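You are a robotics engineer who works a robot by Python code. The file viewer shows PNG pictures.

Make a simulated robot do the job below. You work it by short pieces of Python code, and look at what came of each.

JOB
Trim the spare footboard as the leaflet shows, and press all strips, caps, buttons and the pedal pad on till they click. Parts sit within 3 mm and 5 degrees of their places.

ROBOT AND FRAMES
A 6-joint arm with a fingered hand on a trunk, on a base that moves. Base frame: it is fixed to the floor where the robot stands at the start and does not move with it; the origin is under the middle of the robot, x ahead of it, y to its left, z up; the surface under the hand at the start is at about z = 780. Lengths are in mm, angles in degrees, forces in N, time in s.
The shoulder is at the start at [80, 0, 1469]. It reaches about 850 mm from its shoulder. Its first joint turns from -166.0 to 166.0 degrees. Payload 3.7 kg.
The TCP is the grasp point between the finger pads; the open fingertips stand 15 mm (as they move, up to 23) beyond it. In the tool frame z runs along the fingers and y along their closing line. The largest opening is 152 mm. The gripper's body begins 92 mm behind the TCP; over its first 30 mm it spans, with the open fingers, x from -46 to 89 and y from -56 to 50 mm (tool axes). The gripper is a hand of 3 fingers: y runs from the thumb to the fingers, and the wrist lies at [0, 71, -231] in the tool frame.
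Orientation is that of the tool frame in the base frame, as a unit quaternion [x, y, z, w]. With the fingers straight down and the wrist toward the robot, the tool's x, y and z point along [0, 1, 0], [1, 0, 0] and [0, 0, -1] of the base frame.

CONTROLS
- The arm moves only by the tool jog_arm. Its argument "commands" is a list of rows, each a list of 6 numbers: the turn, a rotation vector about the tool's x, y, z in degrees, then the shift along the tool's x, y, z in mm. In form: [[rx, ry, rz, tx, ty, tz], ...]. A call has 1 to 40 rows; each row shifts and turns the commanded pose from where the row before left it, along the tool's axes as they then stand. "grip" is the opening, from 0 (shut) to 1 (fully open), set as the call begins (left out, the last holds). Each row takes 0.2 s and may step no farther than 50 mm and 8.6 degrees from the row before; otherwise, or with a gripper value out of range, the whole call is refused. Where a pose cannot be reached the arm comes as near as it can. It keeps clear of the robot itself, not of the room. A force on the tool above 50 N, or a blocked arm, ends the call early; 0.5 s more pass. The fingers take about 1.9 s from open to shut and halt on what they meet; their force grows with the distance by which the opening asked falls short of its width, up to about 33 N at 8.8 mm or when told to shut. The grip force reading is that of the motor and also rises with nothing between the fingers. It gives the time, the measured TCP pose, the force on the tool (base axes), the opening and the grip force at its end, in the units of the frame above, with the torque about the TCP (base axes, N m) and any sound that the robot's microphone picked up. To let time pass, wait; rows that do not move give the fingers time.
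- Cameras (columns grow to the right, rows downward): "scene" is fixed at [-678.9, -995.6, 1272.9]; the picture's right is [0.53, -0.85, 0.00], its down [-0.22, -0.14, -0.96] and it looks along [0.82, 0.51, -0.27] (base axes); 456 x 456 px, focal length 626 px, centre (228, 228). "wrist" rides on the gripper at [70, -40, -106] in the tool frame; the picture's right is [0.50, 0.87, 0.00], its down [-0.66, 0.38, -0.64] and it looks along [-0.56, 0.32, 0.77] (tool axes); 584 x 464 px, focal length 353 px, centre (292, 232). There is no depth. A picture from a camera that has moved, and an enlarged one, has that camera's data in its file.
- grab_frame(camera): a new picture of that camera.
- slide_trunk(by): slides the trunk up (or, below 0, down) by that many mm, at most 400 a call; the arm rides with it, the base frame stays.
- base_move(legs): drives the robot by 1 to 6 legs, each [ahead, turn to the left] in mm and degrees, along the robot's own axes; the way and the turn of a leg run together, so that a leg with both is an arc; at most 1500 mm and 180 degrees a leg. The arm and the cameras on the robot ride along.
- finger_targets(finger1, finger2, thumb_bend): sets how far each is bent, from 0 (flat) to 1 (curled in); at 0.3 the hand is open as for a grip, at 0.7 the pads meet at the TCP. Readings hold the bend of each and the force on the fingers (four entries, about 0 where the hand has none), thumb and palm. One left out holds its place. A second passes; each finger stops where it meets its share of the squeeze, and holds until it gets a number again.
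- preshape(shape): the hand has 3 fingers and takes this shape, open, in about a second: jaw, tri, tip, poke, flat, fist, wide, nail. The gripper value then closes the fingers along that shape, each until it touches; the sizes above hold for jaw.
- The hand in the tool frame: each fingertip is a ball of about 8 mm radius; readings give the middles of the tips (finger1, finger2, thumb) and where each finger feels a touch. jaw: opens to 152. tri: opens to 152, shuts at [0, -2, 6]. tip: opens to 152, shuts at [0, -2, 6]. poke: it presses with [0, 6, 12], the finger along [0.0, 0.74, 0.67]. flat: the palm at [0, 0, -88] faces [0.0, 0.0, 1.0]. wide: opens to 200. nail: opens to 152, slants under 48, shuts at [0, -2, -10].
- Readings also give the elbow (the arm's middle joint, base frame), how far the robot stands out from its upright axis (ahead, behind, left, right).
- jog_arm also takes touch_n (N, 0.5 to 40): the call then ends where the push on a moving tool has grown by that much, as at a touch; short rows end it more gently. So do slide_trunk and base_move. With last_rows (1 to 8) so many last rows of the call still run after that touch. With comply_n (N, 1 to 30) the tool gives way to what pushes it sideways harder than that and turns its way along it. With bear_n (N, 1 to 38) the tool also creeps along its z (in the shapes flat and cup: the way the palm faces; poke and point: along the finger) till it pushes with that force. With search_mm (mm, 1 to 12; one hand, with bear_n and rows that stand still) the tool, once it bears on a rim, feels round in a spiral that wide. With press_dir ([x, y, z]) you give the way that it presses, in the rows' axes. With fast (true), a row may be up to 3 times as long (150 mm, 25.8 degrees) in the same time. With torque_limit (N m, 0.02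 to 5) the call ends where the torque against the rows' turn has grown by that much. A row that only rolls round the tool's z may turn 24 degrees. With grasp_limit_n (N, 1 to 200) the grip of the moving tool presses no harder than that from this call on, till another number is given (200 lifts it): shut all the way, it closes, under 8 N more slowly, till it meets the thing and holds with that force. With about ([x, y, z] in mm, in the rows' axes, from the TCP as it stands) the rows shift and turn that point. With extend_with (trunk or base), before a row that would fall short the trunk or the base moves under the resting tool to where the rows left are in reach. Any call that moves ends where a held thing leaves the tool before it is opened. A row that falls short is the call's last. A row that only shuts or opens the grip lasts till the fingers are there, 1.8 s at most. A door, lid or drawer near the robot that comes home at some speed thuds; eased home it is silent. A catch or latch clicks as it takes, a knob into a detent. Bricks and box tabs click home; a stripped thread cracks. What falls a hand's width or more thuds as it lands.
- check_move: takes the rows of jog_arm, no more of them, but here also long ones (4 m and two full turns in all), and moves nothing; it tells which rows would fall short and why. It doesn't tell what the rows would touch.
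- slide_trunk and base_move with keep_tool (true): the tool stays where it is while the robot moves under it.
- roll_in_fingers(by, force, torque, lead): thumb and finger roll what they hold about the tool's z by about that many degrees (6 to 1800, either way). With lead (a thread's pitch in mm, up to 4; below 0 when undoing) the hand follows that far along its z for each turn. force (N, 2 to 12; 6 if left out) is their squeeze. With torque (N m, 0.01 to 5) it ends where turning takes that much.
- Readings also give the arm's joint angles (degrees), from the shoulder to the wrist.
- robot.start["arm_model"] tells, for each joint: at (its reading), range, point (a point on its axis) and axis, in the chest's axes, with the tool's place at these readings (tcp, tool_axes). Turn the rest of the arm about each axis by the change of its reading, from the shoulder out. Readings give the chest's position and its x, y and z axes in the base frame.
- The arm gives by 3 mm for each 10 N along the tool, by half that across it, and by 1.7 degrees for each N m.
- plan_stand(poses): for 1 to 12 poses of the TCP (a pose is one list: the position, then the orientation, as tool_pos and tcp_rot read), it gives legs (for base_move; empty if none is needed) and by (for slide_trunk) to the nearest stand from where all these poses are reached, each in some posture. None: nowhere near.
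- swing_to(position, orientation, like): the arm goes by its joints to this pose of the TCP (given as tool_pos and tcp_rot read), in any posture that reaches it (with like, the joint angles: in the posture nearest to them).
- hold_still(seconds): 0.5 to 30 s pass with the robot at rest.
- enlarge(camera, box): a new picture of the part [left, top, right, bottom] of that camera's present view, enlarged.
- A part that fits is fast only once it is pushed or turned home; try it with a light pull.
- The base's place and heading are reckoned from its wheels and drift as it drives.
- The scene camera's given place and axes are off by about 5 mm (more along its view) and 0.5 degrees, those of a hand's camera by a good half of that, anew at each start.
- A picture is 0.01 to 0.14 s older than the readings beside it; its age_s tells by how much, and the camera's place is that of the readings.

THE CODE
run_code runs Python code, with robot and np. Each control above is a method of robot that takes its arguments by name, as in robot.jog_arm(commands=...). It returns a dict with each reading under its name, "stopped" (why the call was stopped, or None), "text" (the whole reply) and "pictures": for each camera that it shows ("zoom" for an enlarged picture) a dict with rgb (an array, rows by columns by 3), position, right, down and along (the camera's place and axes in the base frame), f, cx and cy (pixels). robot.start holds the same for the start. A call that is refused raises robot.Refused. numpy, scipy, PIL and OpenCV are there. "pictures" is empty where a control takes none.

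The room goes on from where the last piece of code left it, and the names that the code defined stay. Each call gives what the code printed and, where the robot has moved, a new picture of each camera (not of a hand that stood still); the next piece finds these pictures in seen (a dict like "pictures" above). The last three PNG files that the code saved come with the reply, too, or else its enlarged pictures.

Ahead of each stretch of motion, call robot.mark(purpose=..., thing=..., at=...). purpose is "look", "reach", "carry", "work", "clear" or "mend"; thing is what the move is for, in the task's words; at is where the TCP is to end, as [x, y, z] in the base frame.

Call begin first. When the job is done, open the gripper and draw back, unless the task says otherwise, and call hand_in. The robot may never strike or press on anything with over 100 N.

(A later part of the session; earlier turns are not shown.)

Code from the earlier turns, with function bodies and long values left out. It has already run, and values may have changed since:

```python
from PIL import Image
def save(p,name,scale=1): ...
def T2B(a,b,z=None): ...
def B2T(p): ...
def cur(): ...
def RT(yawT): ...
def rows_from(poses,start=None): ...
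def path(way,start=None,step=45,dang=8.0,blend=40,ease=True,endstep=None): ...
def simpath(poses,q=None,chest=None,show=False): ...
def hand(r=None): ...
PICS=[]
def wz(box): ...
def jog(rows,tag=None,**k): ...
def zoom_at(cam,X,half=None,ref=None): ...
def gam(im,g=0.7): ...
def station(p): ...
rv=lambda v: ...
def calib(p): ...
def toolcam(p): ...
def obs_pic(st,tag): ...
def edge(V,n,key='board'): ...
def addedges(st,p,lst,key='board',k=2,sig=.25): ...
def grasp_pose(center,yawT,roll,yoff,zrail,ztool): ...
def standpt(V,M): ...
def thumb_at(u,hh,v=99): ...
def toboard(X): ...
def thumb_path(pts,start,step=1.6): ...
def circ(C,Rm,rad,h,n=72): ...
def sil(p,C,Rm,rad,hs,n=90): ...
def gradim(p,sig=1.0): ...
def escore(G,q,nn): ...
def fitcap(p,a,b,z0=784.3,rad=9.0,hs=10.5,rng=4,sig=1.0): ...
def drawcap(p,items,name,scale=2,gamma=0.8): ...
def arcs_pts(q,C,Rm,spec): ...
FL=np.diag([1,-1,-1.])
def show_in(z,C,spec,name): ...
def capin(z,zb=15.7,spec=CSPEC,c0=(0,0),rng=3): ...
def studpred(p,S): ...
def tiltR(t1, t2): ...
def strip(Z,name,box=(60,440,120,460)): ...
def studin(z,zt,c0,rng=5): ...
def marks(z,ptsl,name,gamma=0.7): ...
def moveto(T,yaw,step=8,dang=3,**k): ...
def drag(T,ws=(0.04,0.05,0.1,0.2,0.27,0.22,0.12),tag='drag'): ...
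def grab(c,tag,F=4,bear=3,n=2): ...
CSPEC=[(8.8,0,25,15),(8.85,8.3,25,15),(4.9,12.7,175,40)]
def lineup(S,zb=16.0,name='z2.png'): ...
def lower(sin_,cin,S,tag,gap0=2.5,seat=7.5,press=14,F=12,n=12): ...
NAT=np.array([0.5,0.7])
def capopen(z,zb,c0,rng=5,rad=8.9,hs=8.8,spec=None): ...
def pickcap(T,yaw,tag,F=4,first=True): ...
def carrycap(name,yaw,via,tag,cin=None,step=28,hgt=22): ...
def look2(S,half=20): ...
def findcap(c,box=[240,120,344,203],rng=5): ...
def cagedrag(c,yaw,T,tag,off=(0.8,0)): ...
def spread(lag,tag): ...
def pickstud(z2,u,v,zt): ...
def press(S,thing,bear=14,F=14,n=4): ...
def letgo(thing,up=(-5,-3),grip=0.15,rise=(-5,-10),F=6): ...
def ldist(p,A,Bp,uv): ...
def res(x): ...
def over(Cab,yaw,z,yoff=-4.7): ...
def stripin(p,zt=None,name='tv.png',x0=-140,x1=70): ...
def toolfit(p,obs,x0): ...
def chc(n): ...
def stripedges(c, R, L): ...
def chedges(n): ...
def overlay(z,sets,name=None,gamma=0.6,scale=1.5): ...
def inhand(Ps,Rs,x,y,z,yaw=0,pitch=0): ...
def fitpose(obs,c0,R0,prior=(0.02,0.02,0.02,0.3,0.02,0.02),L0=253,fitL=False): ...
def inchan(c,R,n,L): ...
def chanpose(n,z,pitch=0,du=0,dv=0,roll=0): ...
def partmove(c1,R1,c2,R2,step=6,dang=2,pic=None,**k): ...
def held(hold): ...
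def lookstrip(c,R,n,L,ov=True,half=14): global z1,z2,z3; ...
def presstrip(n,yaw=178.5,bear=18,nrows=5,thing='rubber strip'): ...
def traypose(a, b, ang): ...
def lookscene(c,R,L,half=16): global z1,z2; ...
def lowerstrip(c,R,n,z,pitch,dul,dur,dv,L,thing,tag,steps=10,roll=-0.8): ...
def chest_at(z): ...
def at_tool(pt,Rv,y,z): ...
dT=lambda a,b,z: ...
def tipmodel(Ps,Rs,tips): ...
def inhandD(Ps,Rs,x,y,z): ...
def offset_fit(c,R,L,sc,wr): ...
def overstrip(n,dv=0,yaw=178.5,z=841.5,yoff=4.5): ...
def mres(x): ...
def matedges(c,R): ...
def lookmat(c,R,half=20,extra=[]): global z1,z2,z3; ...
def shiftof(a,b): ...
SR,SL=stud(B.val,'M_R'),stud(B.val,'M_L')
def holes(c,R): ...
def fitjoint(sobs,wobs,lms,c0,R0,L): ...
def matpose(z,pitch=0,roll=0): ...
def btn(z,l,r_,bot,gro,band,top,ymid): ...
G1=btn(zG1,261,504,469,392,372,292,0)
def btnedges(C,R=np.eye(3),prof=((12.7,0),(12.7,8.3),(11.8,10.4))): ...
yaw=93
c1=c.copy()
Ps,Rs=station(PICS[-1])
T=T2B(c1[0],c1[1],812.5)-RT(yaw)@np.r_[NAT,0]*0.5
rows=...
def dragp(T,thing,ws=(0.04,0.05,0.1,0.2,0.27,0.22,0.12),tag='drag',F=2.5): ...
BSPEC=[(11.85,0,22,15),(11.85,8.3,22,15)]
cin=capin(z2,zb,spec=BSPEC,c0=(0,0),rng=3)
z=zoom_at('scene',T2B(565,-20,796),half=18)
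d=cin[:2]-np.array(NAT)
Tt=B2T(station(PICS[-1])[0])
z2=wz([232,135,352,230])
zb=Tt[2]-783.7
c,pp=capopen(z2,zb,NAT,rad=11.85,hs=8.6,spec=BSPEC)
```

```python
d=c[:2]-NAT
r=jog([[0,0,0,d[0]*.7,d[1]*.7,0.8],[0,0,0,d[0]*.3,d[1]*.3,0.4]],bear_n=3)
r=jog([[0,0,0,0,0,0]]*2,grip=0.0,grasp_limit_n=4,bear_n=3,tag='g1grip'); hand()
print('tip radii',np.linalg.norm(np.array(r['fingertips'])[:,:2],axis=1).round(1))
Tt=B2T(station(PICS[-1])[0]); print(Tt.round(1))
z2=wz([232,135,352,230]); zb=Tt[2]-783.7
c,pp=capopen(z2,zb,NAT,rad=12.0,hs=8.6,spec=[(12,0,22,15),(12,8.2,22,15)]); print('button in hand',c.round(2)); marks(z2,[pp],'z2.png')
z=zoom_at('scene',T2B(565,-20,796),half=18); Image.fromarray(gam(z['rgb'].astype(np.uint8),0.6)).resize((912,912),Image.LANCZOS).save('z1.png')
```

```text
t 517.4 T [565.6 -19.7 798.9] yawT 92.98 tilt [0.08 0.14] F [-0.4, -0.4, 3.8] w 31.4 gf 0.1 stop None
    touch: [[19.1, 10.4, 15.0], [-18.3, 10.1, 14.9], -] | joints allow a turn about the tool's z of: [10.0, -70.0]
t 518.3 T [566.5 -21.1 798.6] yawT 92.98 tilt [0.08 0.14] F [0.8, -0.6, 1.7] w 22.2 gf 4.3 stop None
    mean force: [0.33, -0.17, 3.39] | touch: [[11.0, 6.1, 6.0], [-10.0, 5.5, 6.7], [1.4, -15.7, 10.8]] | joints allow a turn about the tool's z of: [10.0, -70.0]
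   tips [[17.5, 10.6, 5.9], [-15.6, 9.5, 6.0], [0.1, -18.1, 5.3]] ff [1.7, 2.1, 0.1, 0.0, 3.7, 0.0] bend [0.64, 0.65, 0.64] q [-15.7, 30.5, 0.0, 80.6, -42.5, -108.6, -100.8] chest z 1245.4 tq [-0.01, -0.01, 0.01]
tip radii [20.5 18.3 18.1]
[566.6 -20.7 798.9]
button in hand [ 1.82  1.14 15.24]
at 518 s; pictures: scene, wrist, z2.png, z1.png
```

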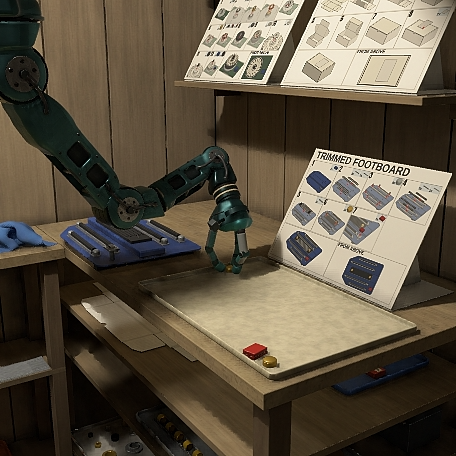

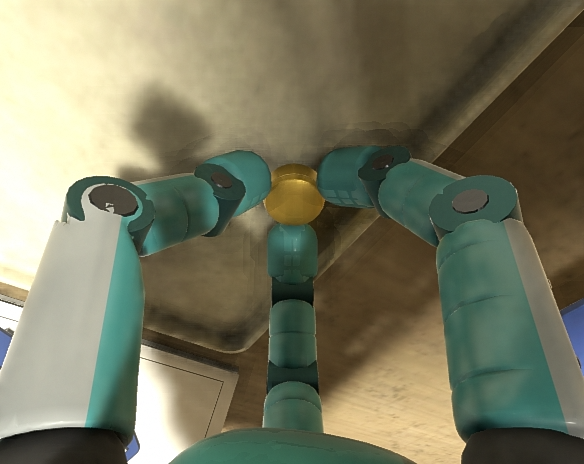

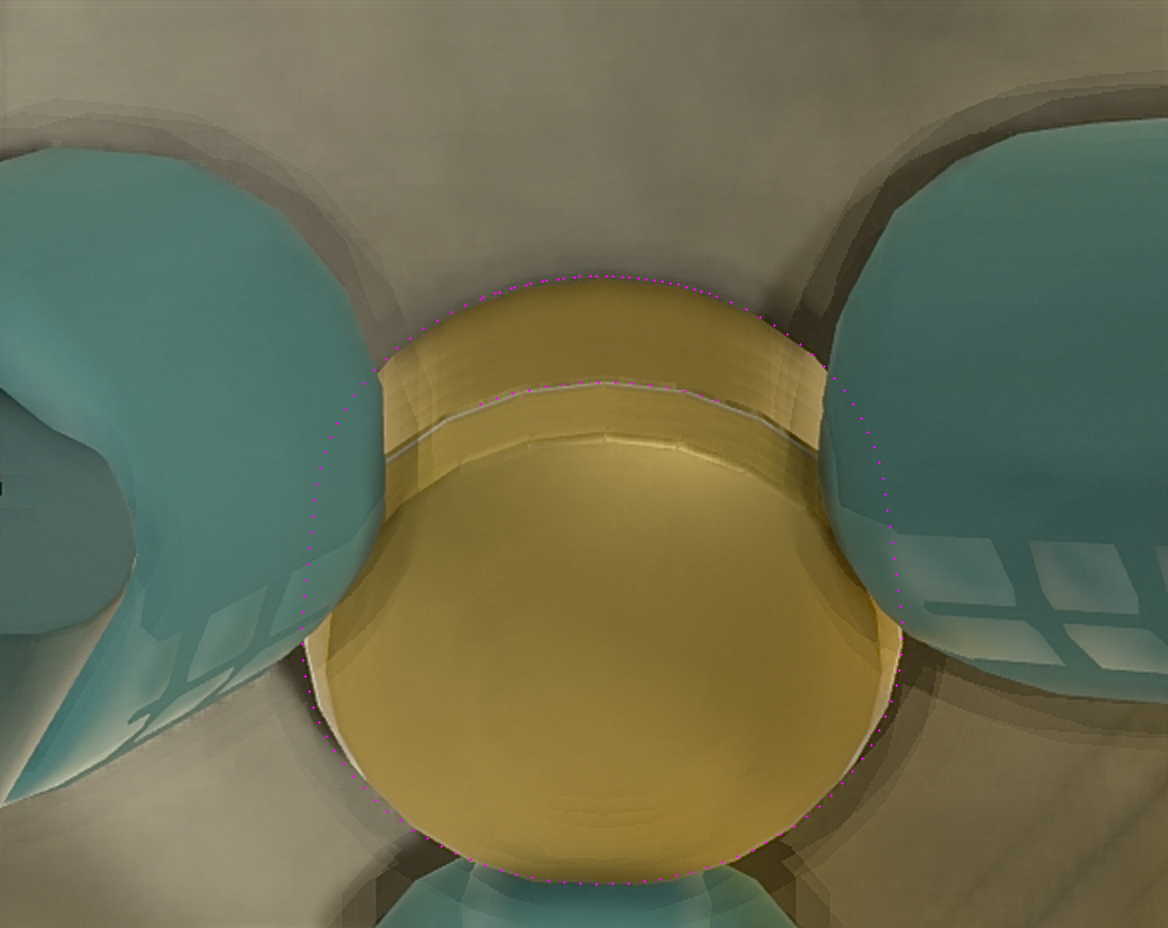

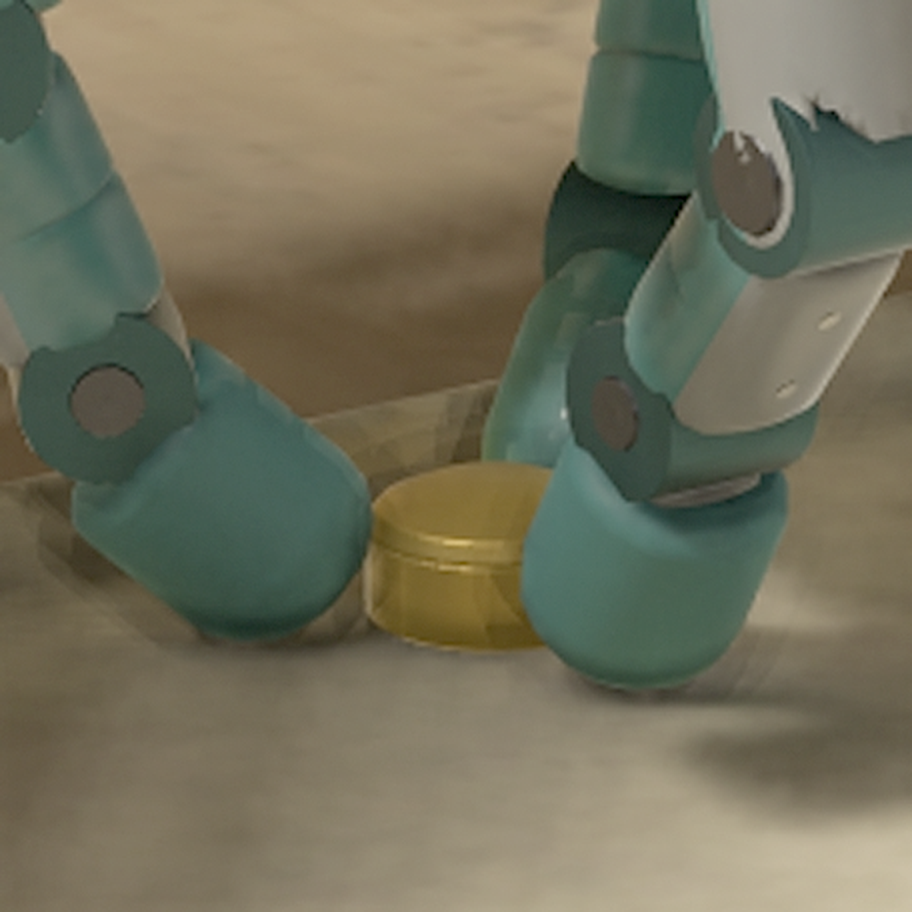

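```python
cin=np.r_[1.6,1.1,15.6]
def carryposes(S,yaw,via,cin,step=28,hgt=24,up=34):
    P,R=cur(); Rt=RT(yaw); hov=S+[0,0,hgt]-Rt@cin
    P1=P+[0,0,14]
    return [(P+[0,0,5],R),(P1,R)]+path([(P+[0,0,up],R)]+via+[(hov,Rt)],start=(P1,R),step=step,dang=5.5,blend=36)
for y in (150,156,162,168):
    poses=carryposes(SL,y,[(T2B(535,90,880),RT(128)),(T2B(465,330,886),RT(y-2))],cin)
    s=simpath(poses); print(y,len(poses),s, simpath([(SL+[0,0,8],RT(y))],q=s['q'])['j6'])
```

```text
150 23 {'err': np.float64(0.0), 'elbow_z': 962, 'j6': -114, 'j7': 129, 'q': array([ -68.61,   51.58,    0.  ,   56.34,  -41.47, -103.68, -101.66])} -100
156 23 {'err': np.float64(0.0), 'elbow_z': 962, 'j6': -113, 'j7': 129, 'q': array([ -68.59,   49.88,    0.  ,   59.92,  -40.75, -101.35, -107.33])} -97
162 23 {'err': np.float64(0.0), 'elbow_z': 962, 'j6': -113, 'j7': 129, 'q': array([ -68.48,   48.3 ,    0.  ,   63.22,  -39.58,  -98.98, -112.89])} -95
168 23 {'err': np.float64(0.0), 'elbow_z': 962, 'j6': -113, 'j7': 131, 'q': array([ -68.29,   46.84,    0.  ,   66.27,  -37.98,  -96.63, -118.4 ])} -93
at 518 s; pictures: none, as the robot has not moved
```

```python
yaw=150
robot.mark(purpose='carry',thing='gold button',at=(SL+[0,0,8]).tolist())
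P,R=cur(); Rt=RT(yaw); hov=SL+[0,0,25]-Rt@cin
P1=P+[0,0,14]
poses=[(P+[0,0,5],R),(P1,R)]+path([(P+[0,0,34],RT(99)),(T2B(535,85,878),RT(132)),(T2B(465,330,886),RT(149)),(hov,Rt)],start=(P1,R),step=28,dang=5.5,blend=36)
s=simpath(poses); print(len(poses),s); assert s['err']<1
r=jog(rows_from(poses),tag='g1overSL'); hand()
print(B2T(station(PICS[-1])[0]).round(1),studpred(PICS[-1],SL).round(2))
z2=wz([232,120,352,215]); save(z2,'z2.png',2)
z=zoom_at('scene',SL+[0,0,15],half=18); Image.fromarray(gam(z['rgb'].astype(np.uint8),0.6)).resize((912,912),Image.LANCZOS).save('z1.png')
```

```text
24 {'err': np.float64(0.0), 'elbow_z': 959, 'j6': -113, 'j7': 132, 'q': array([ -68.61,   51.62,    0.  ,   56.47,  -41.5 , -103.81, -101.78])}
t 523.5 T [443.1 432.9 878. ] yawT 149.94 tilt [-0.02 -0.32] F [-0.1, -0.5, 0.4] w 22.1 gf 3.6 stop None
    touch: [[10.7, 6.5, 6.6], [-10.1, 6.7, 7.6], [0.9, -12.3, 7.1]] | joints allow a turn about the tool's z of: [30.0, -70.0]
   tips [[15.6, 9.1, 6.3], [-14.8, 8.6, 6.4], [0.1, -18.1, 5.3]] ff [3.2, 2.9, 0.0, 0.0, 2.8, 0.0] bend [0.65, 0.65, 0.64] q [-68.4, 52.2, 0.0, 55.2, -41.4, -103.4, -101.6] chest z 1245.4 tq [-0.02, -0.03, -0.03]
[443.7 432.5 878. ] [ 2.22  1.14 40.47]
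at 524 s; pictures: scene, wrist, z2.png, z1.png
```

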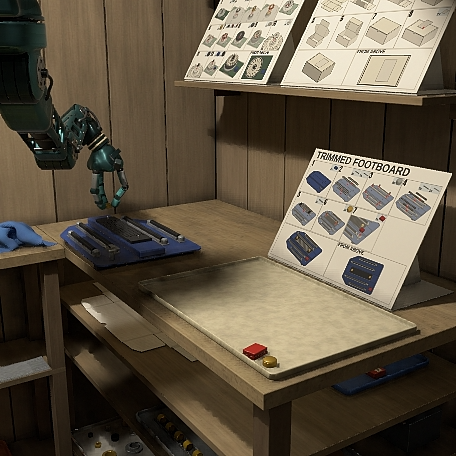

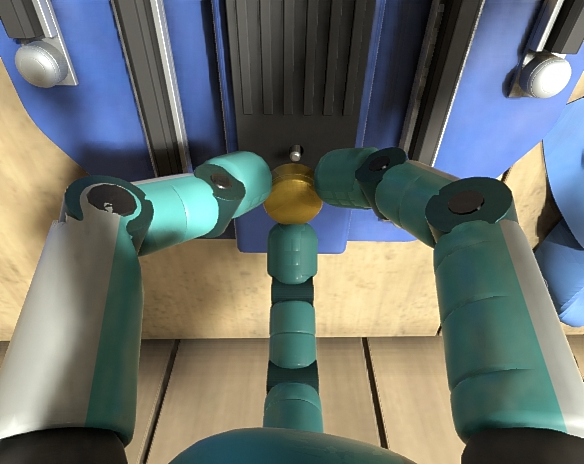

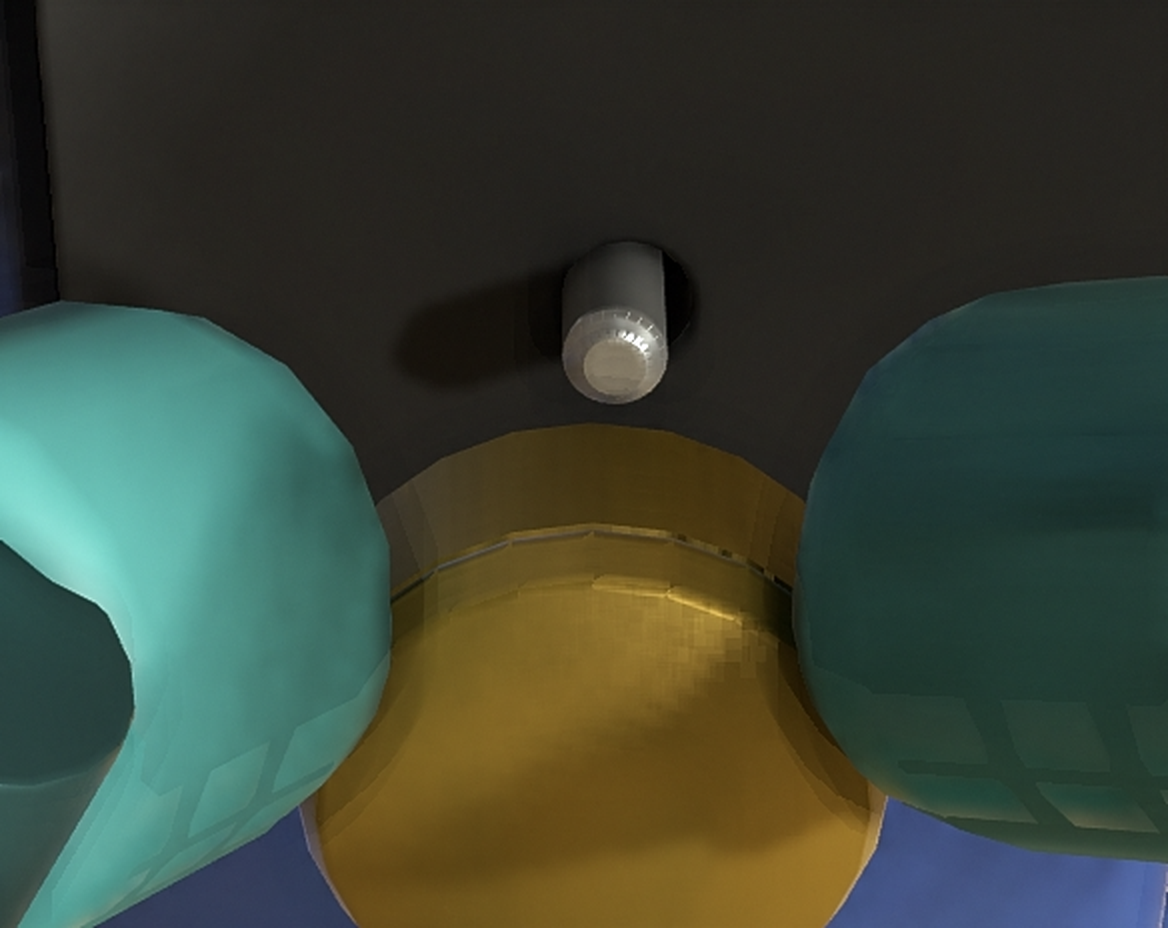

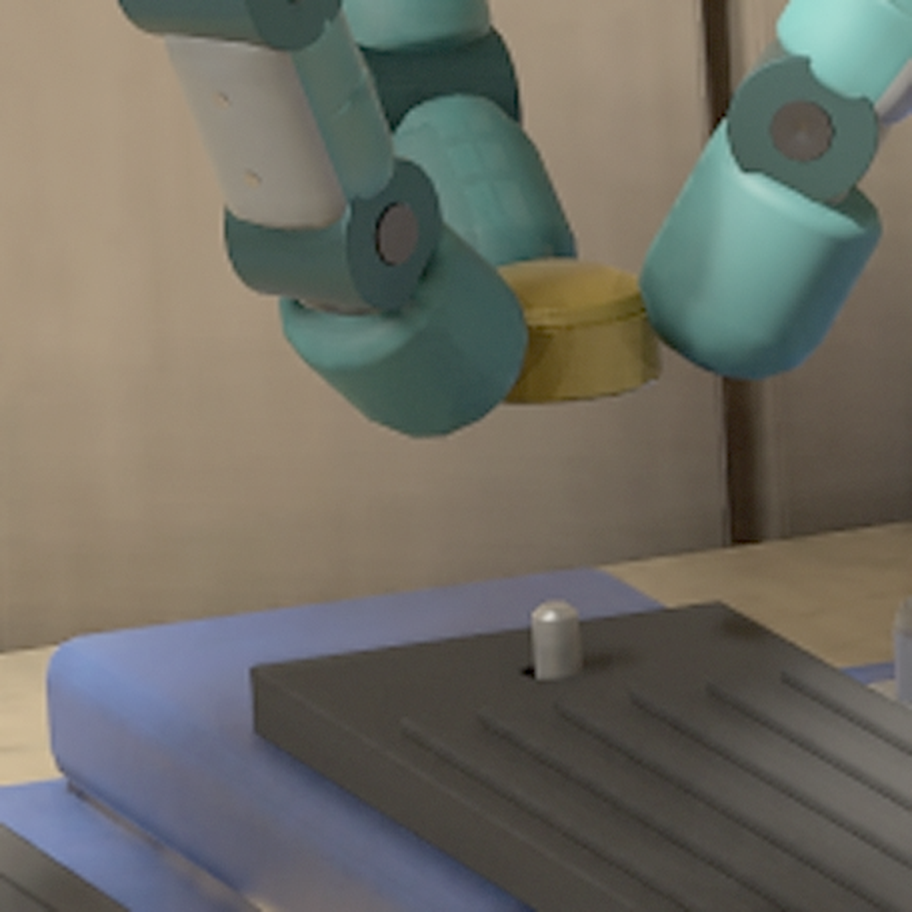

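```python
zs=z; zw=wz([232,135,352,230])
Ps,Rs=station(PICS[-1])
def bset(C,R): return btnedges(C,R,prof=((12,0),(12,8.2),(11.2,10.8)))
C,Rm=inhand(Ps,Rs,1.3,0.8,15.8)
overlay(zw,[(bset(C,Rm),(255,0,255))],'z2.png',scale=2)
overlay(zs,[(bset(C,Rm),(255,0,255)),(btnedges(SL-[0,0,8.1],prof=((2.5,0),(2.5,6.7),(1.4,8.1))),(0,255,0))],'z1.png',scale=2)
```

```text
at 524 s; pictures: z2.png, z1.png
```

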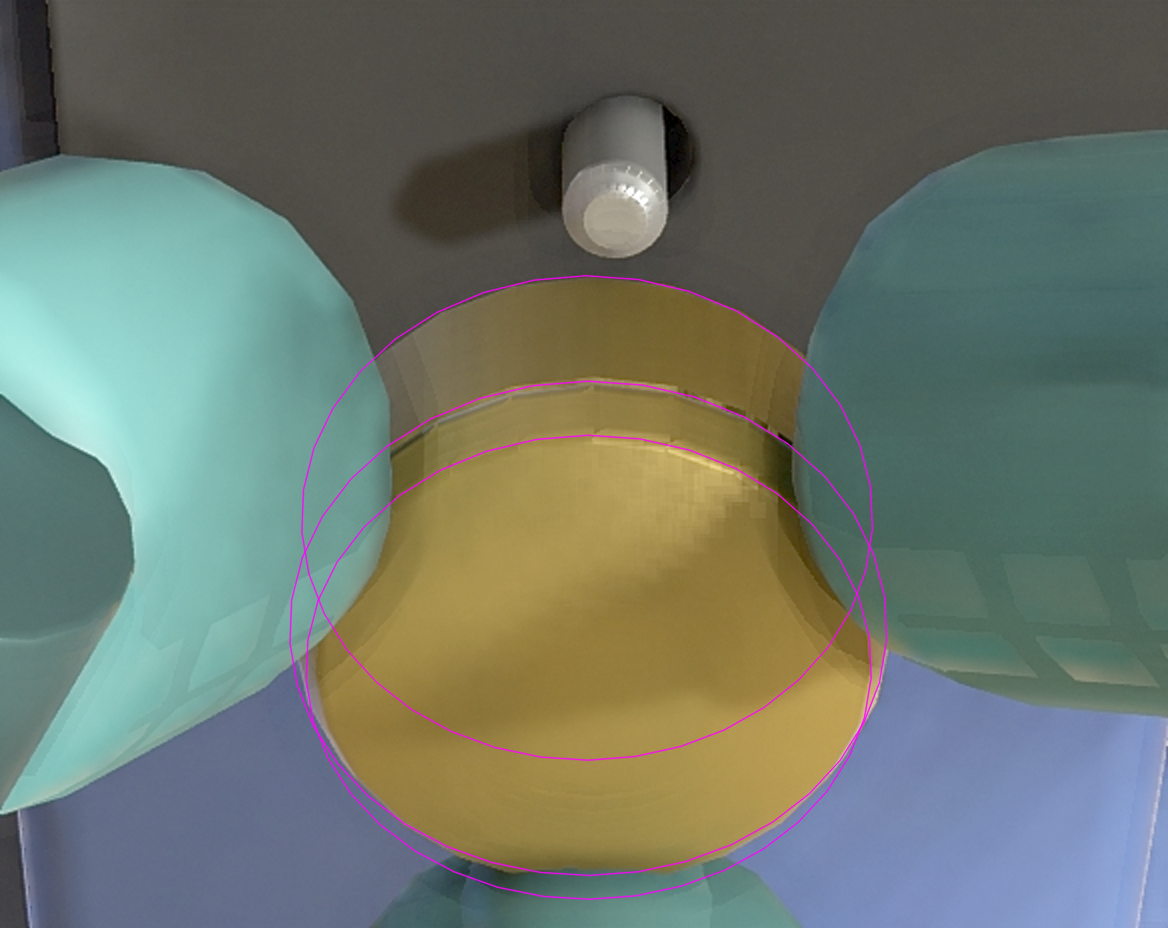

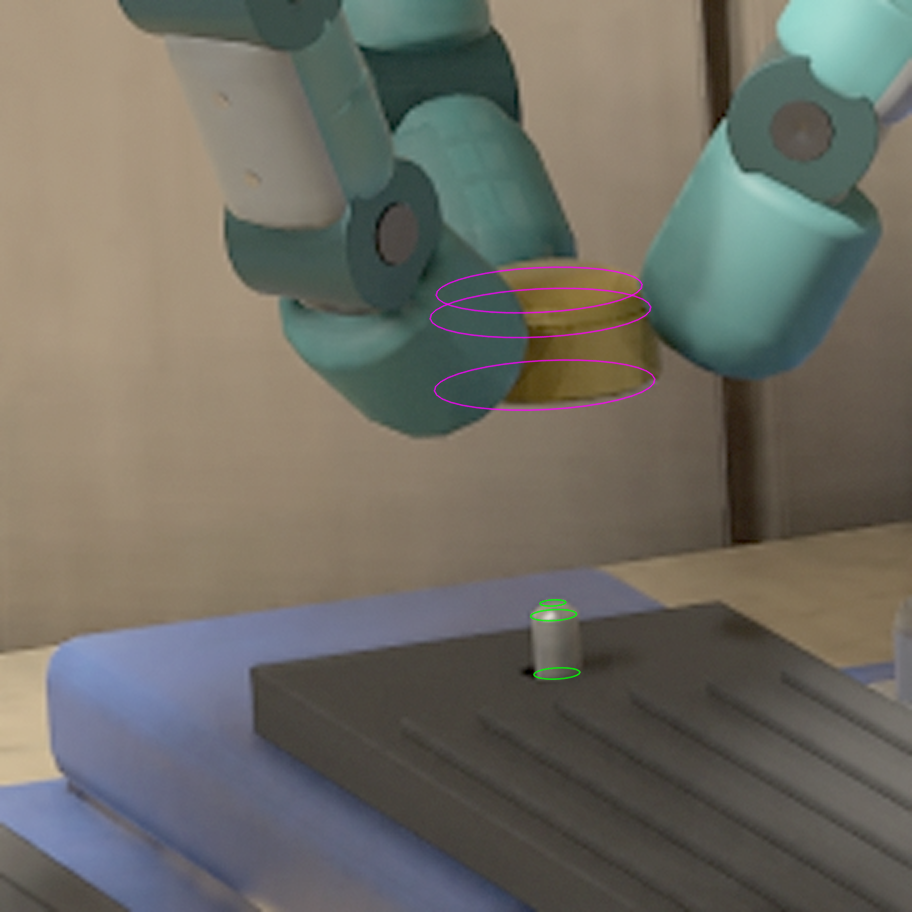

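```python
CSPEC_cap=CSPEC; CSPEC=[(12.0,0,32,25),(12.0,8.2,32,25)]
z2,sin_,cin=lineup(SL,zb=15.6)
```

```text
stud [ 3.02  1.54 40.47] pred [ 2.22  1.14 40.47] cap [ 1.36  0.94 15.6 ]
at 524 s; pictures: z2.png
```

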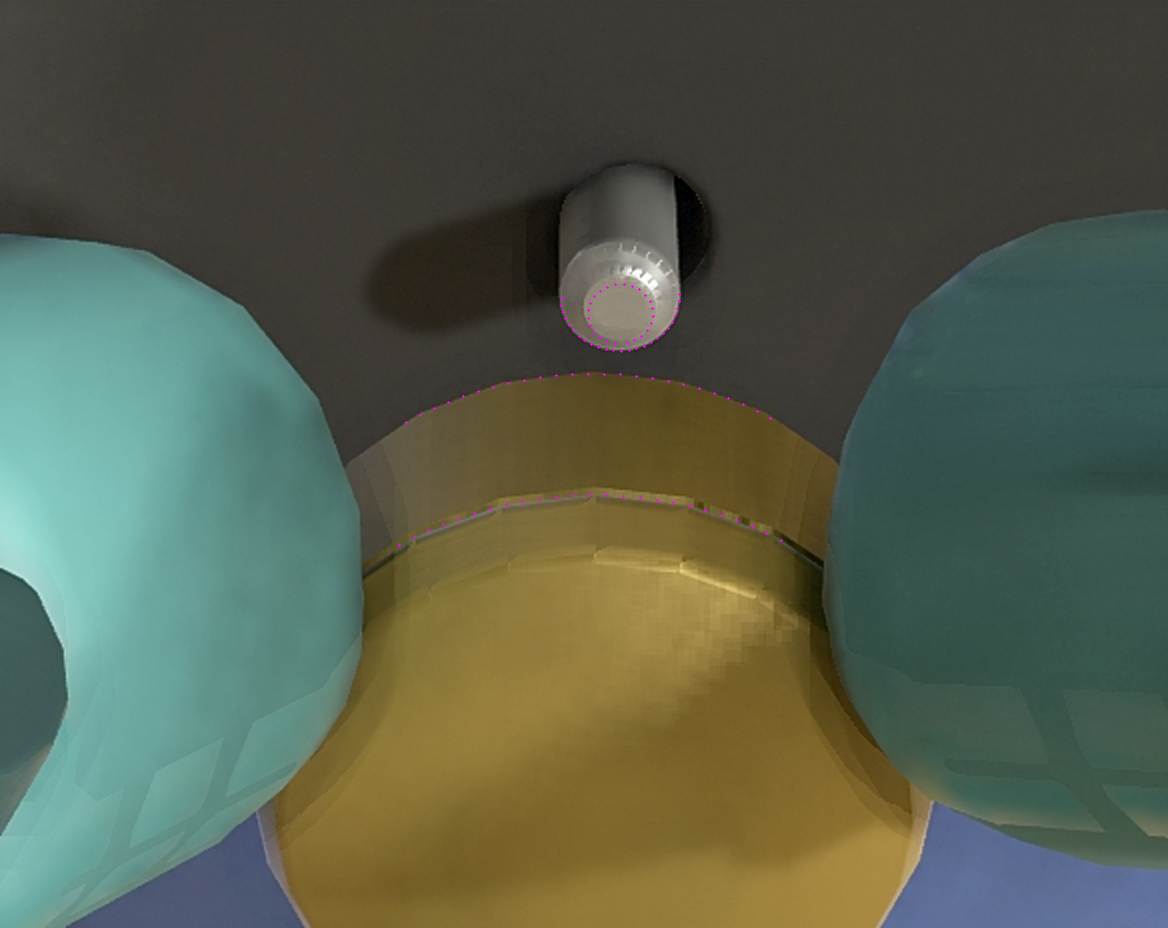

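```python
gap=lower(sin_,cin,SL,'g1low',gap0=2.5,seat=8.1,n=12)
zw,zs=look2(SL-[0,0,2],half=18)
overlay(zs,[(btnedges(SL-[0,0,8.1],prof=((12,0),(12,8.2))),(0,255,0))],'z1.png',scale=2)
```

```text
t 524.7 T [443.  431.3 855.9] yawT 149.94 tilt [ 0.07 -0.25] F [-0.7, 0.3, 0.0] w 22.1 gf 4.1 stop None
    touch: [[10.6, 5.8, 7.8], [-9.9, 6.2, 8.2], [0.7, -12.4, 7.4]] | joints allow a turn about the tool's z of: [30.0, -70.0]
t 526.4 T [441.9 431.4 851.4] yawT 149.94 tilt [ 0.07 -0.25] F [-0.3, 0.6, -1.1] w 21.9 gf 4.1 stop stopped in row 6: the force on the tool changed by as much as was asked; the commanded pose now lies on the row's line, as far along as the tool got
    touch: [[11.3, 6.4, 8.1], [-9.8, 5.5, 7.5], [2.0, -12.1, 7.7]] | joints allow a turn about the tool's z of: [30.0, -70.0] | stopped in row 6: the force on the tool changed by as much as was asked; the commanded pose now lies on the row's line, as far along as the tool got
bottom above seat 5.9
   tips [[15.6, 9.1, 6.3], [-15.8, 8.6, 5.9], [0.1, -18.1, 5.3]] ff [3.0, 3.3, 0.1, 0.0, 2.5, 0.0] bend [0.65, 0.65, 0.64] q [-68.4, 50.7, 0.0, 52.6, -40.8, -100.2, -98.8] chest z 1245.4 tq [0.02, -0.02, -0.05]
at 526 s; pictures: scene, wrist, z2.png, z1.png
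```

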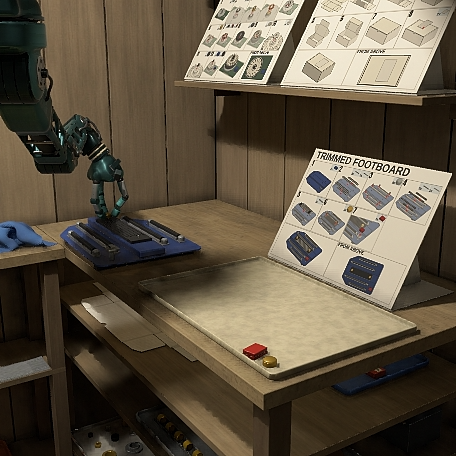

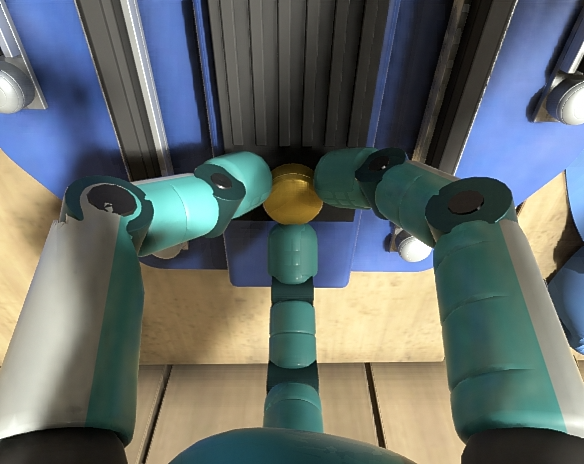

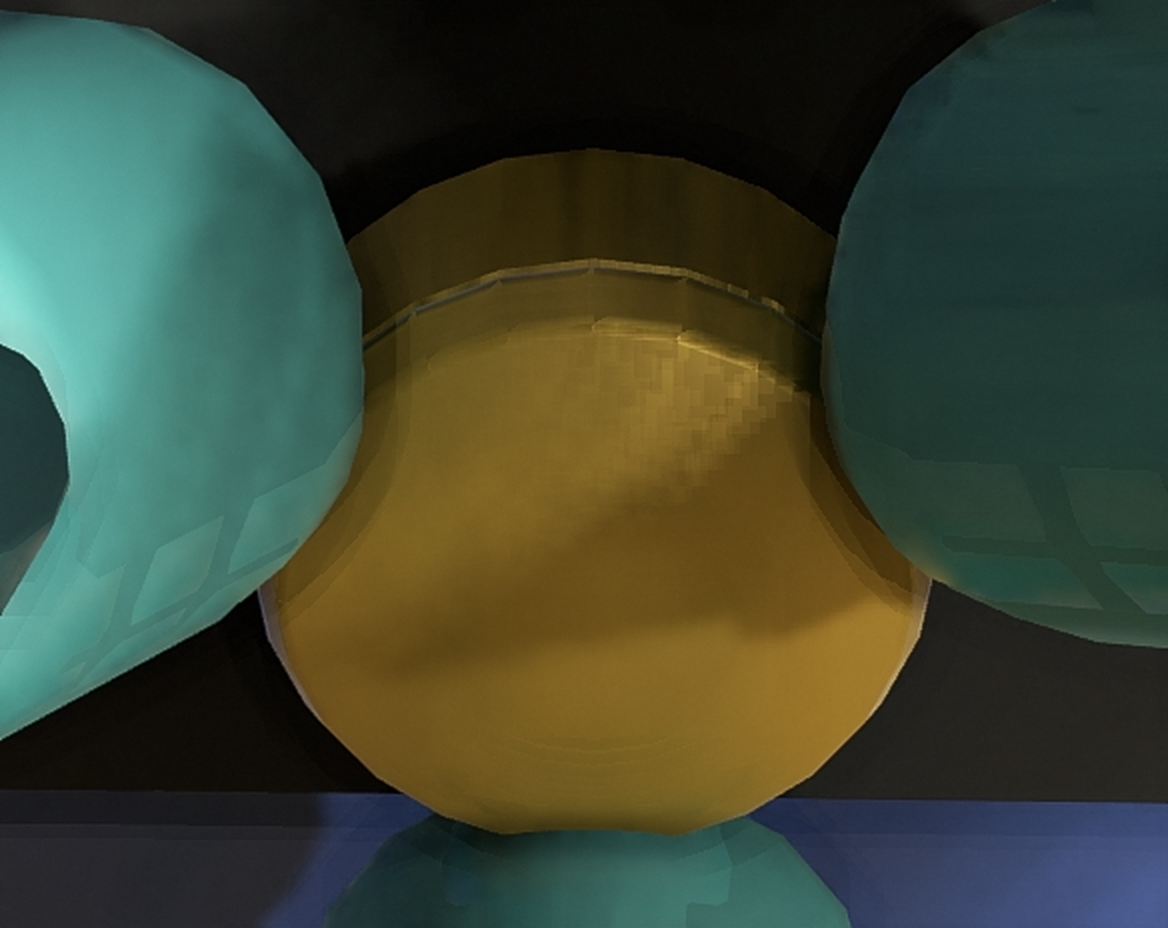

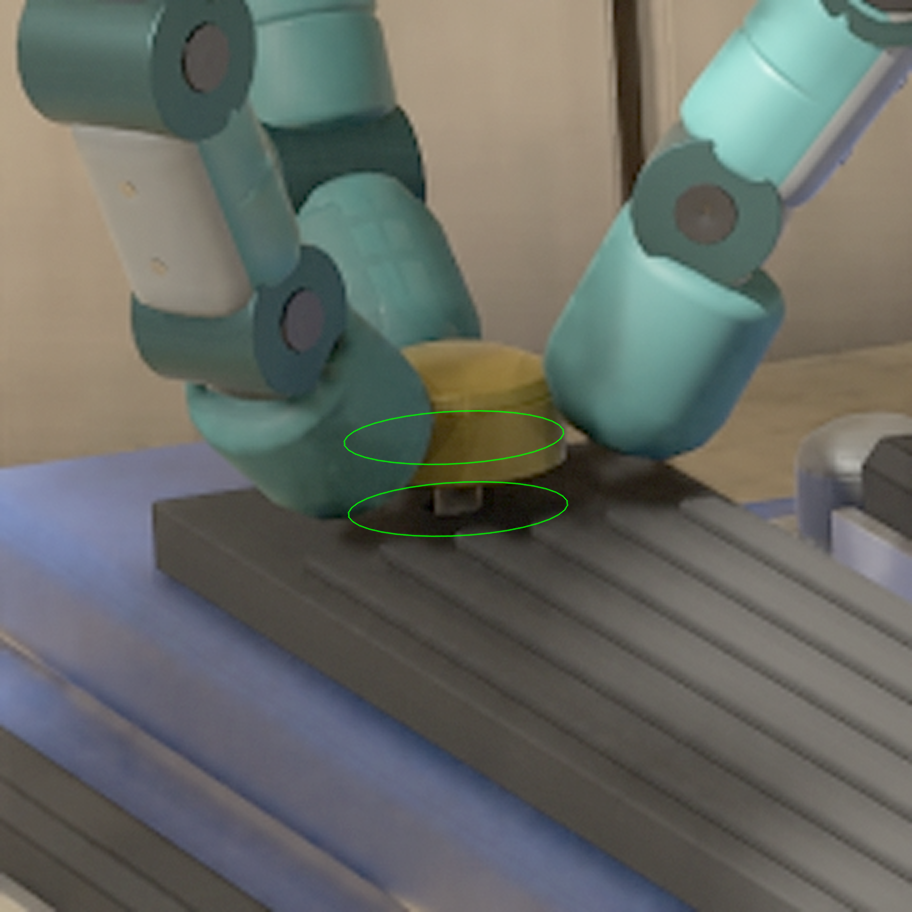

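```python
robot.mark(purpose='work',thing='gold button (press till it clicks)',at=(cur()[0]-[0,0,6]).tolist())
r=jog([[0,0,0,0,0,0.6]]*5,bear_n=4,tag='g1p1'); hand()
Ps,Rs=station(PICS[-1]); print('bottom above seat',round(Ps[2]-cin[2]-(SL[2]-8.1),1))
zw,zs=look2(SL-[0,0,2],half=18)
overlay(zs,[(btnedges(SL-[0,0,8.1],prof=((12,0),(12,8.2))),(0,255,0))],'z1.png',scale=2)
```

```text
t 527.7 T [442.1 431.1 845.5] yawT 149.94 tilt [0.25 0.07] F [0.0, 1.1, 6.0] w 20.5 gf 3.5 stop None
    touch: [[9.8, 5.8, 7.1], [-9.9, 6.8, 6.5], [0.2, -16.2, 11.0]] | joints allow a turn about the tool's z of: [20.0, -70.0] | heard: snap
   tips [[15.6, 9.1, 6.3], [-15.8, 8.6, 5.9], [0.1, -18.1, 5.3]] ff [3.3, 4.2, 0.0, 0.0, 5.2, 0.1] bend [0.65, 0.65, 0.65] q [-68.5, 50.4, 0.0, 51.8, -40.7, -99.3, -97.9] chest z 1245.5 tq [-0.04, -0.07, 0.01]
bottom above seat 0.4
at 528 s; pictures: scene, wrist, z2.png, z1.png
```

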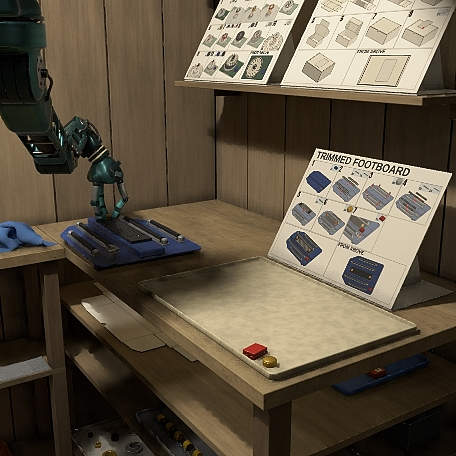

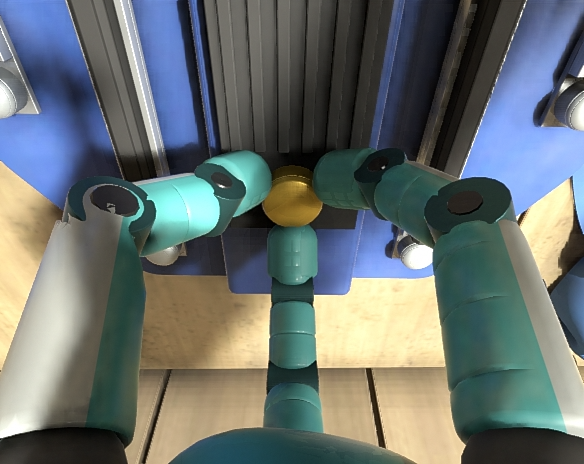

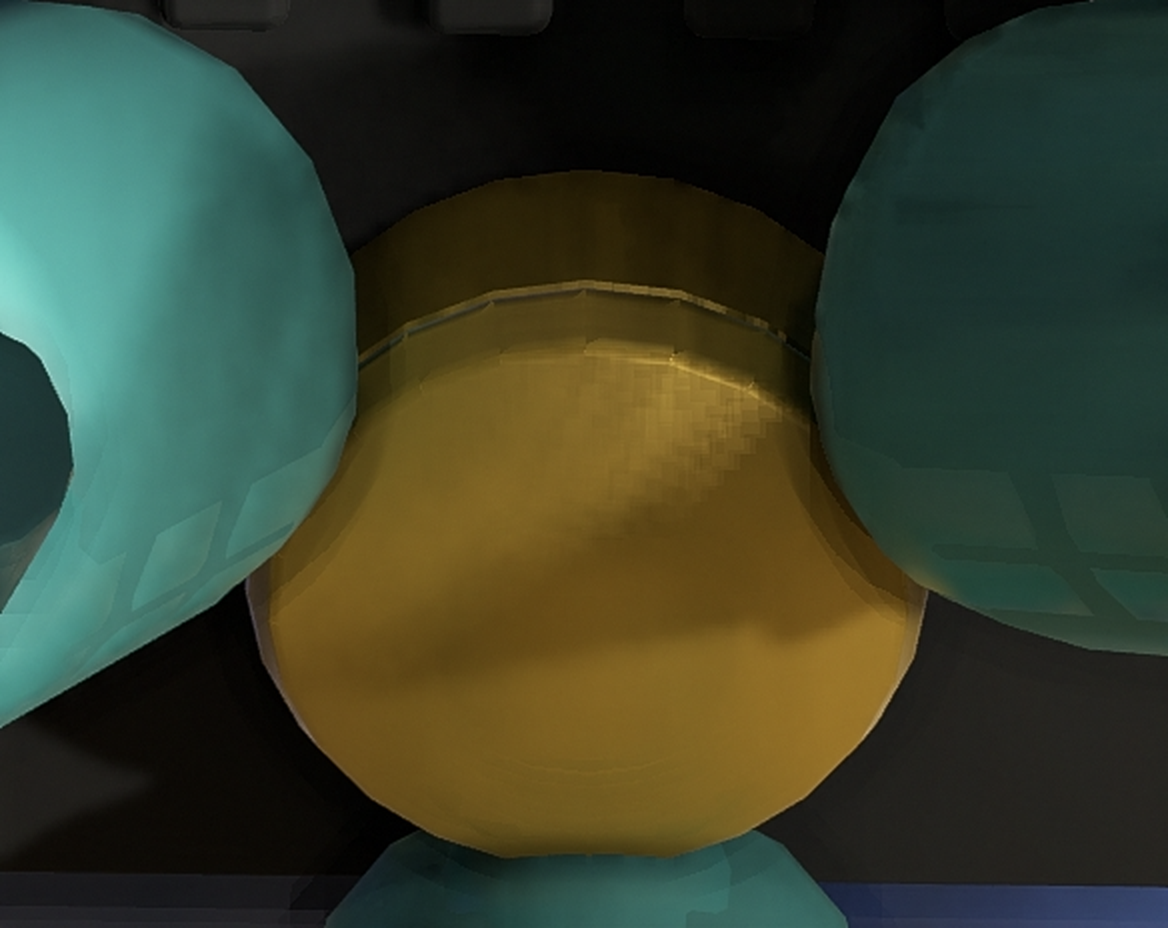

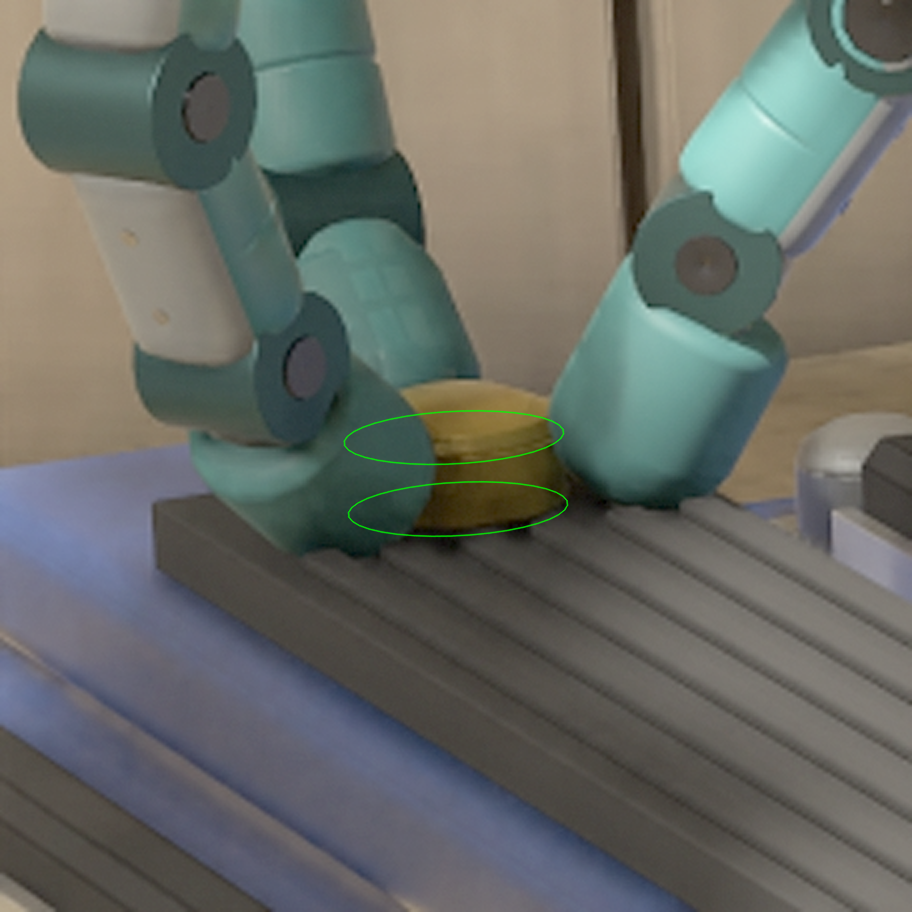

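```python
robot.mark(purpose='work',thing='gold button (light pull to check)',at=(cur()[0]+[0,0,1]).tolist())
r=jog([[0,0,0,0,0,-4.5],[0,0,0,0,0,-3.5],[0,0,0,0,0,0],[0,0,0,0,0,0]],grasp_limit_n=5,tag='g1pull'); hand()
print(B2T(station(PICS[-1])[0]).round(1))
zw,zs=look2(SL-[0,0,2],half=18)
overlay(zs,[(btnedges(SL-[0,0,8.1],prof=((12,0),(12,8.2))),(0,255,0))],'z1.png',scale=2)
```

```text
t 528.7 T [443.  431.9 853.2] yawT 149.94 tilt [-0.09 -0.08] F [0.3, 0.7, 3.0] w 19.4 gf 5.0 stop None
    mean force: [0.24, 1.18, 1.98] | touch: [[10.2, 6.3, 12.6], [-10.5, 5.8, 12.3], -] | joints allow a turn about the tool's z of: [30.0, -70.0]
   tips [[11.8, 7.1, 3.8], [-11.7, 6.9, 4.8], [-0.2, -14.2, 3.7]] ff [2.5, 3.2, 0.0, 0.0, 0.2, 0.0] bend [0.68, 0.68, 0.65] q [-68.4, 50.7, 0.0, 52.8, -40.8, -100.3, -98.9] chest z 1245.4 tq [0.07, 0.0, 0.05]
[442.6 431.3 852.5]
at 529 s; pictures: scene, wrist, z2.png, z1.png
```

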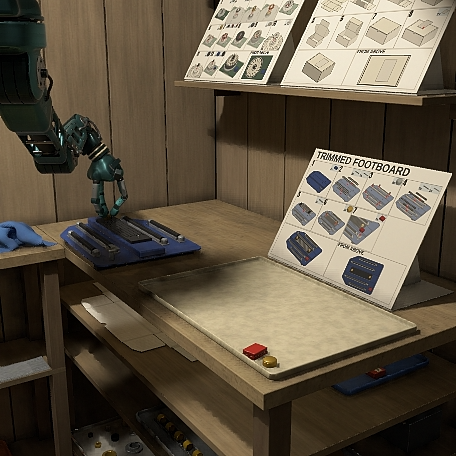

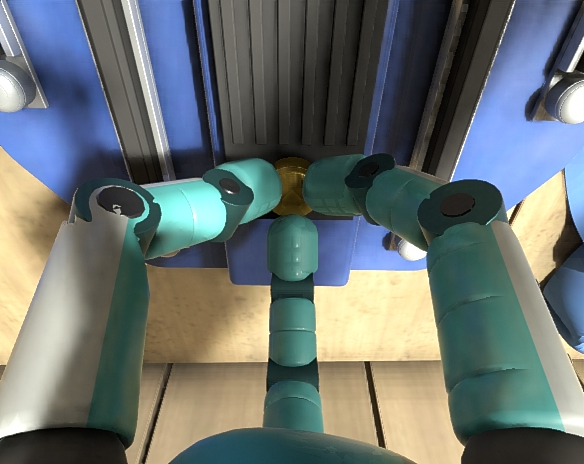

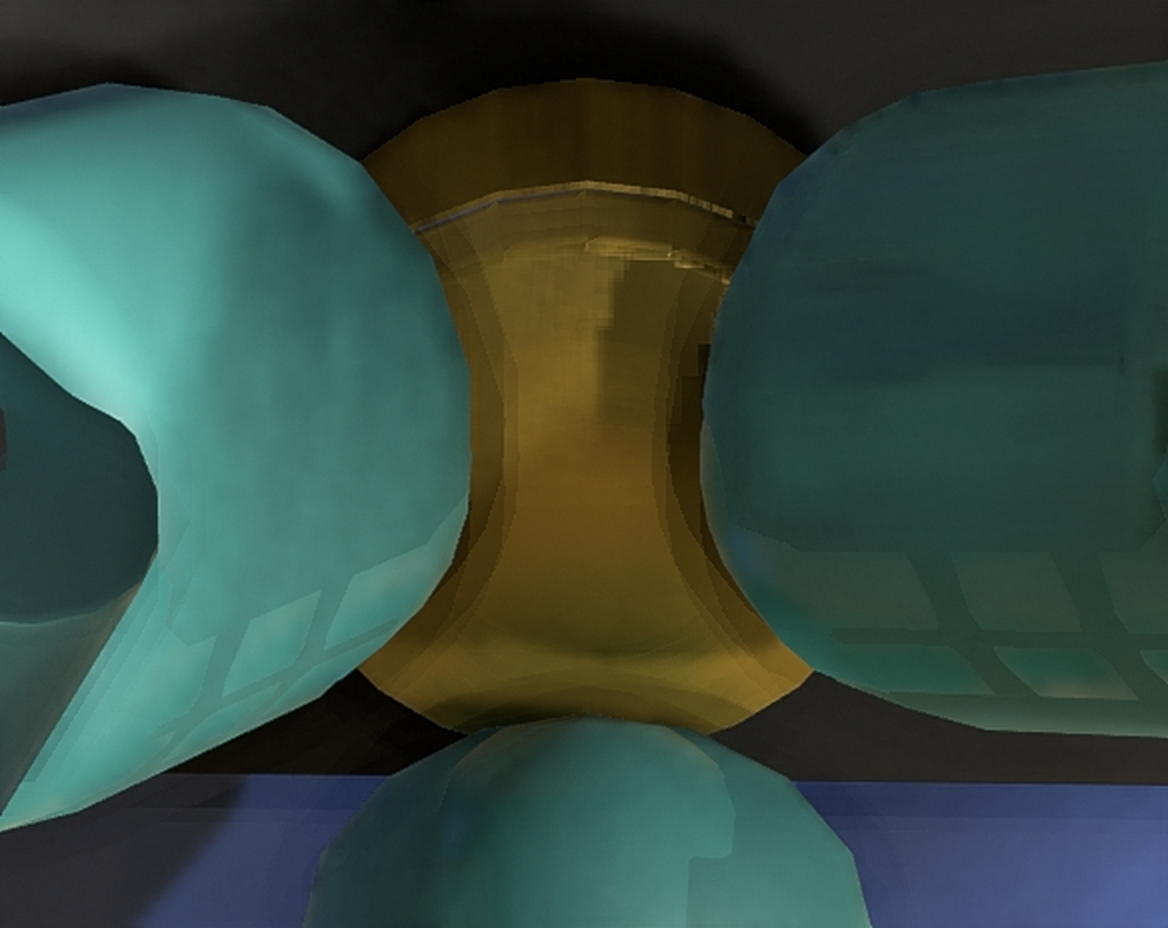

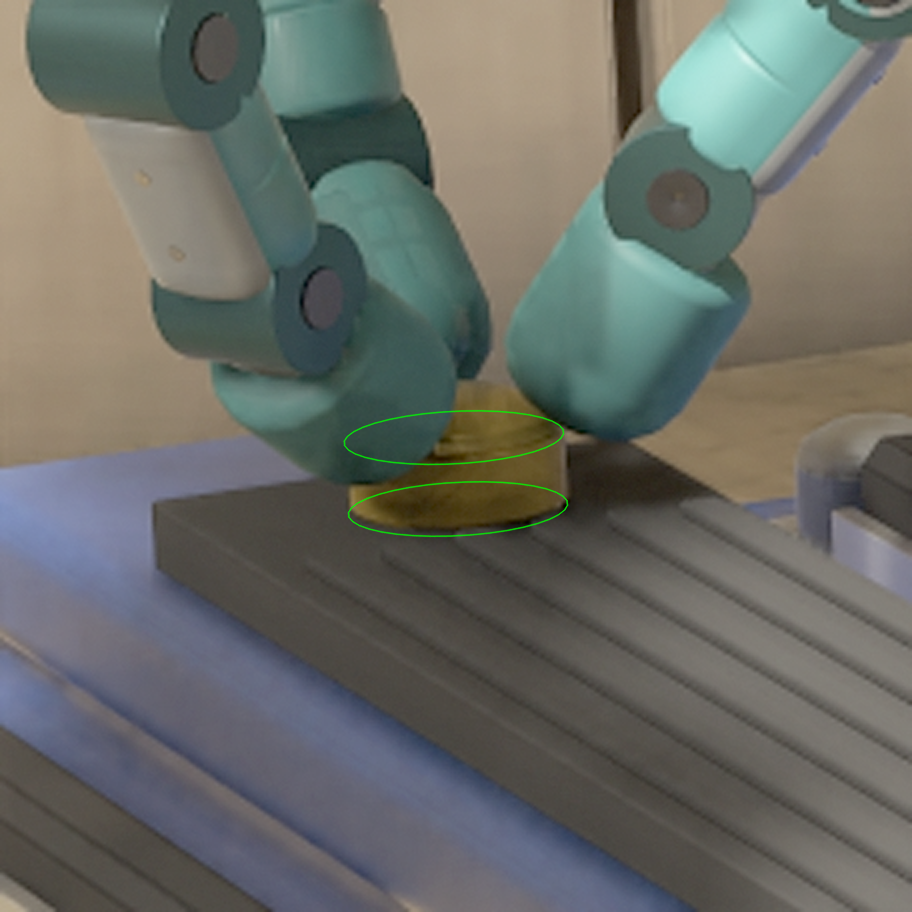

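```python
robot.mark(purpose='work',thing='gold button (press home)',at=(cur()[0]-[0,0,0.5]).tolist())
r=jog([[0,0,0,0,0,0]]*4,grip=0.04,grasp_limit_n=16,bear_n=15,tag='g1top'); hand()
print(B2T(station(PICS[-1])[0]).round(1))
zw,zs=look2(SL-[0,0,2],half=18)
overlay(zs,[(btnedges(SL-[0,0,8.1],prof=((12,0),(12,8.2))),(0,255,0))],'z1.png',scale=2)
```

```text
t 530.1 T [442.9 432.1 852.9] yawT 150.05 tilt [-0.07  0.25] F [-3.0, 1.1, 14.3] w 19.3 gf 4.9 stop None
    mean force: [-1.97, 0.8, 13.76] | touch: [[10.1, 6.1, 13.4], [-9.1, 5.5, 10.8], [-0.4, -10.5, 11.2]] | joints allow a turn about the tool's z of: [20.0, -70.0]
   tips [[11.8, 7.1, 3.8], [-11.3, 6.8, 3.8], [0.9, -12.8, 3.8]] ff [9.0, 7.8, 0.1, 0.0, 0.8, 0.0] bend [0.68, 0.68, 0.66] q [-68.3, 50.9, 0.0, 52.0, -40.6, -99.7, -98.5] chest z 1244.2 tq [0.05, 0.1, 0.03]
[442.5 431.7 852. ]
at 530 s; pictures: scene, wrist, z2.png, z1.png
```

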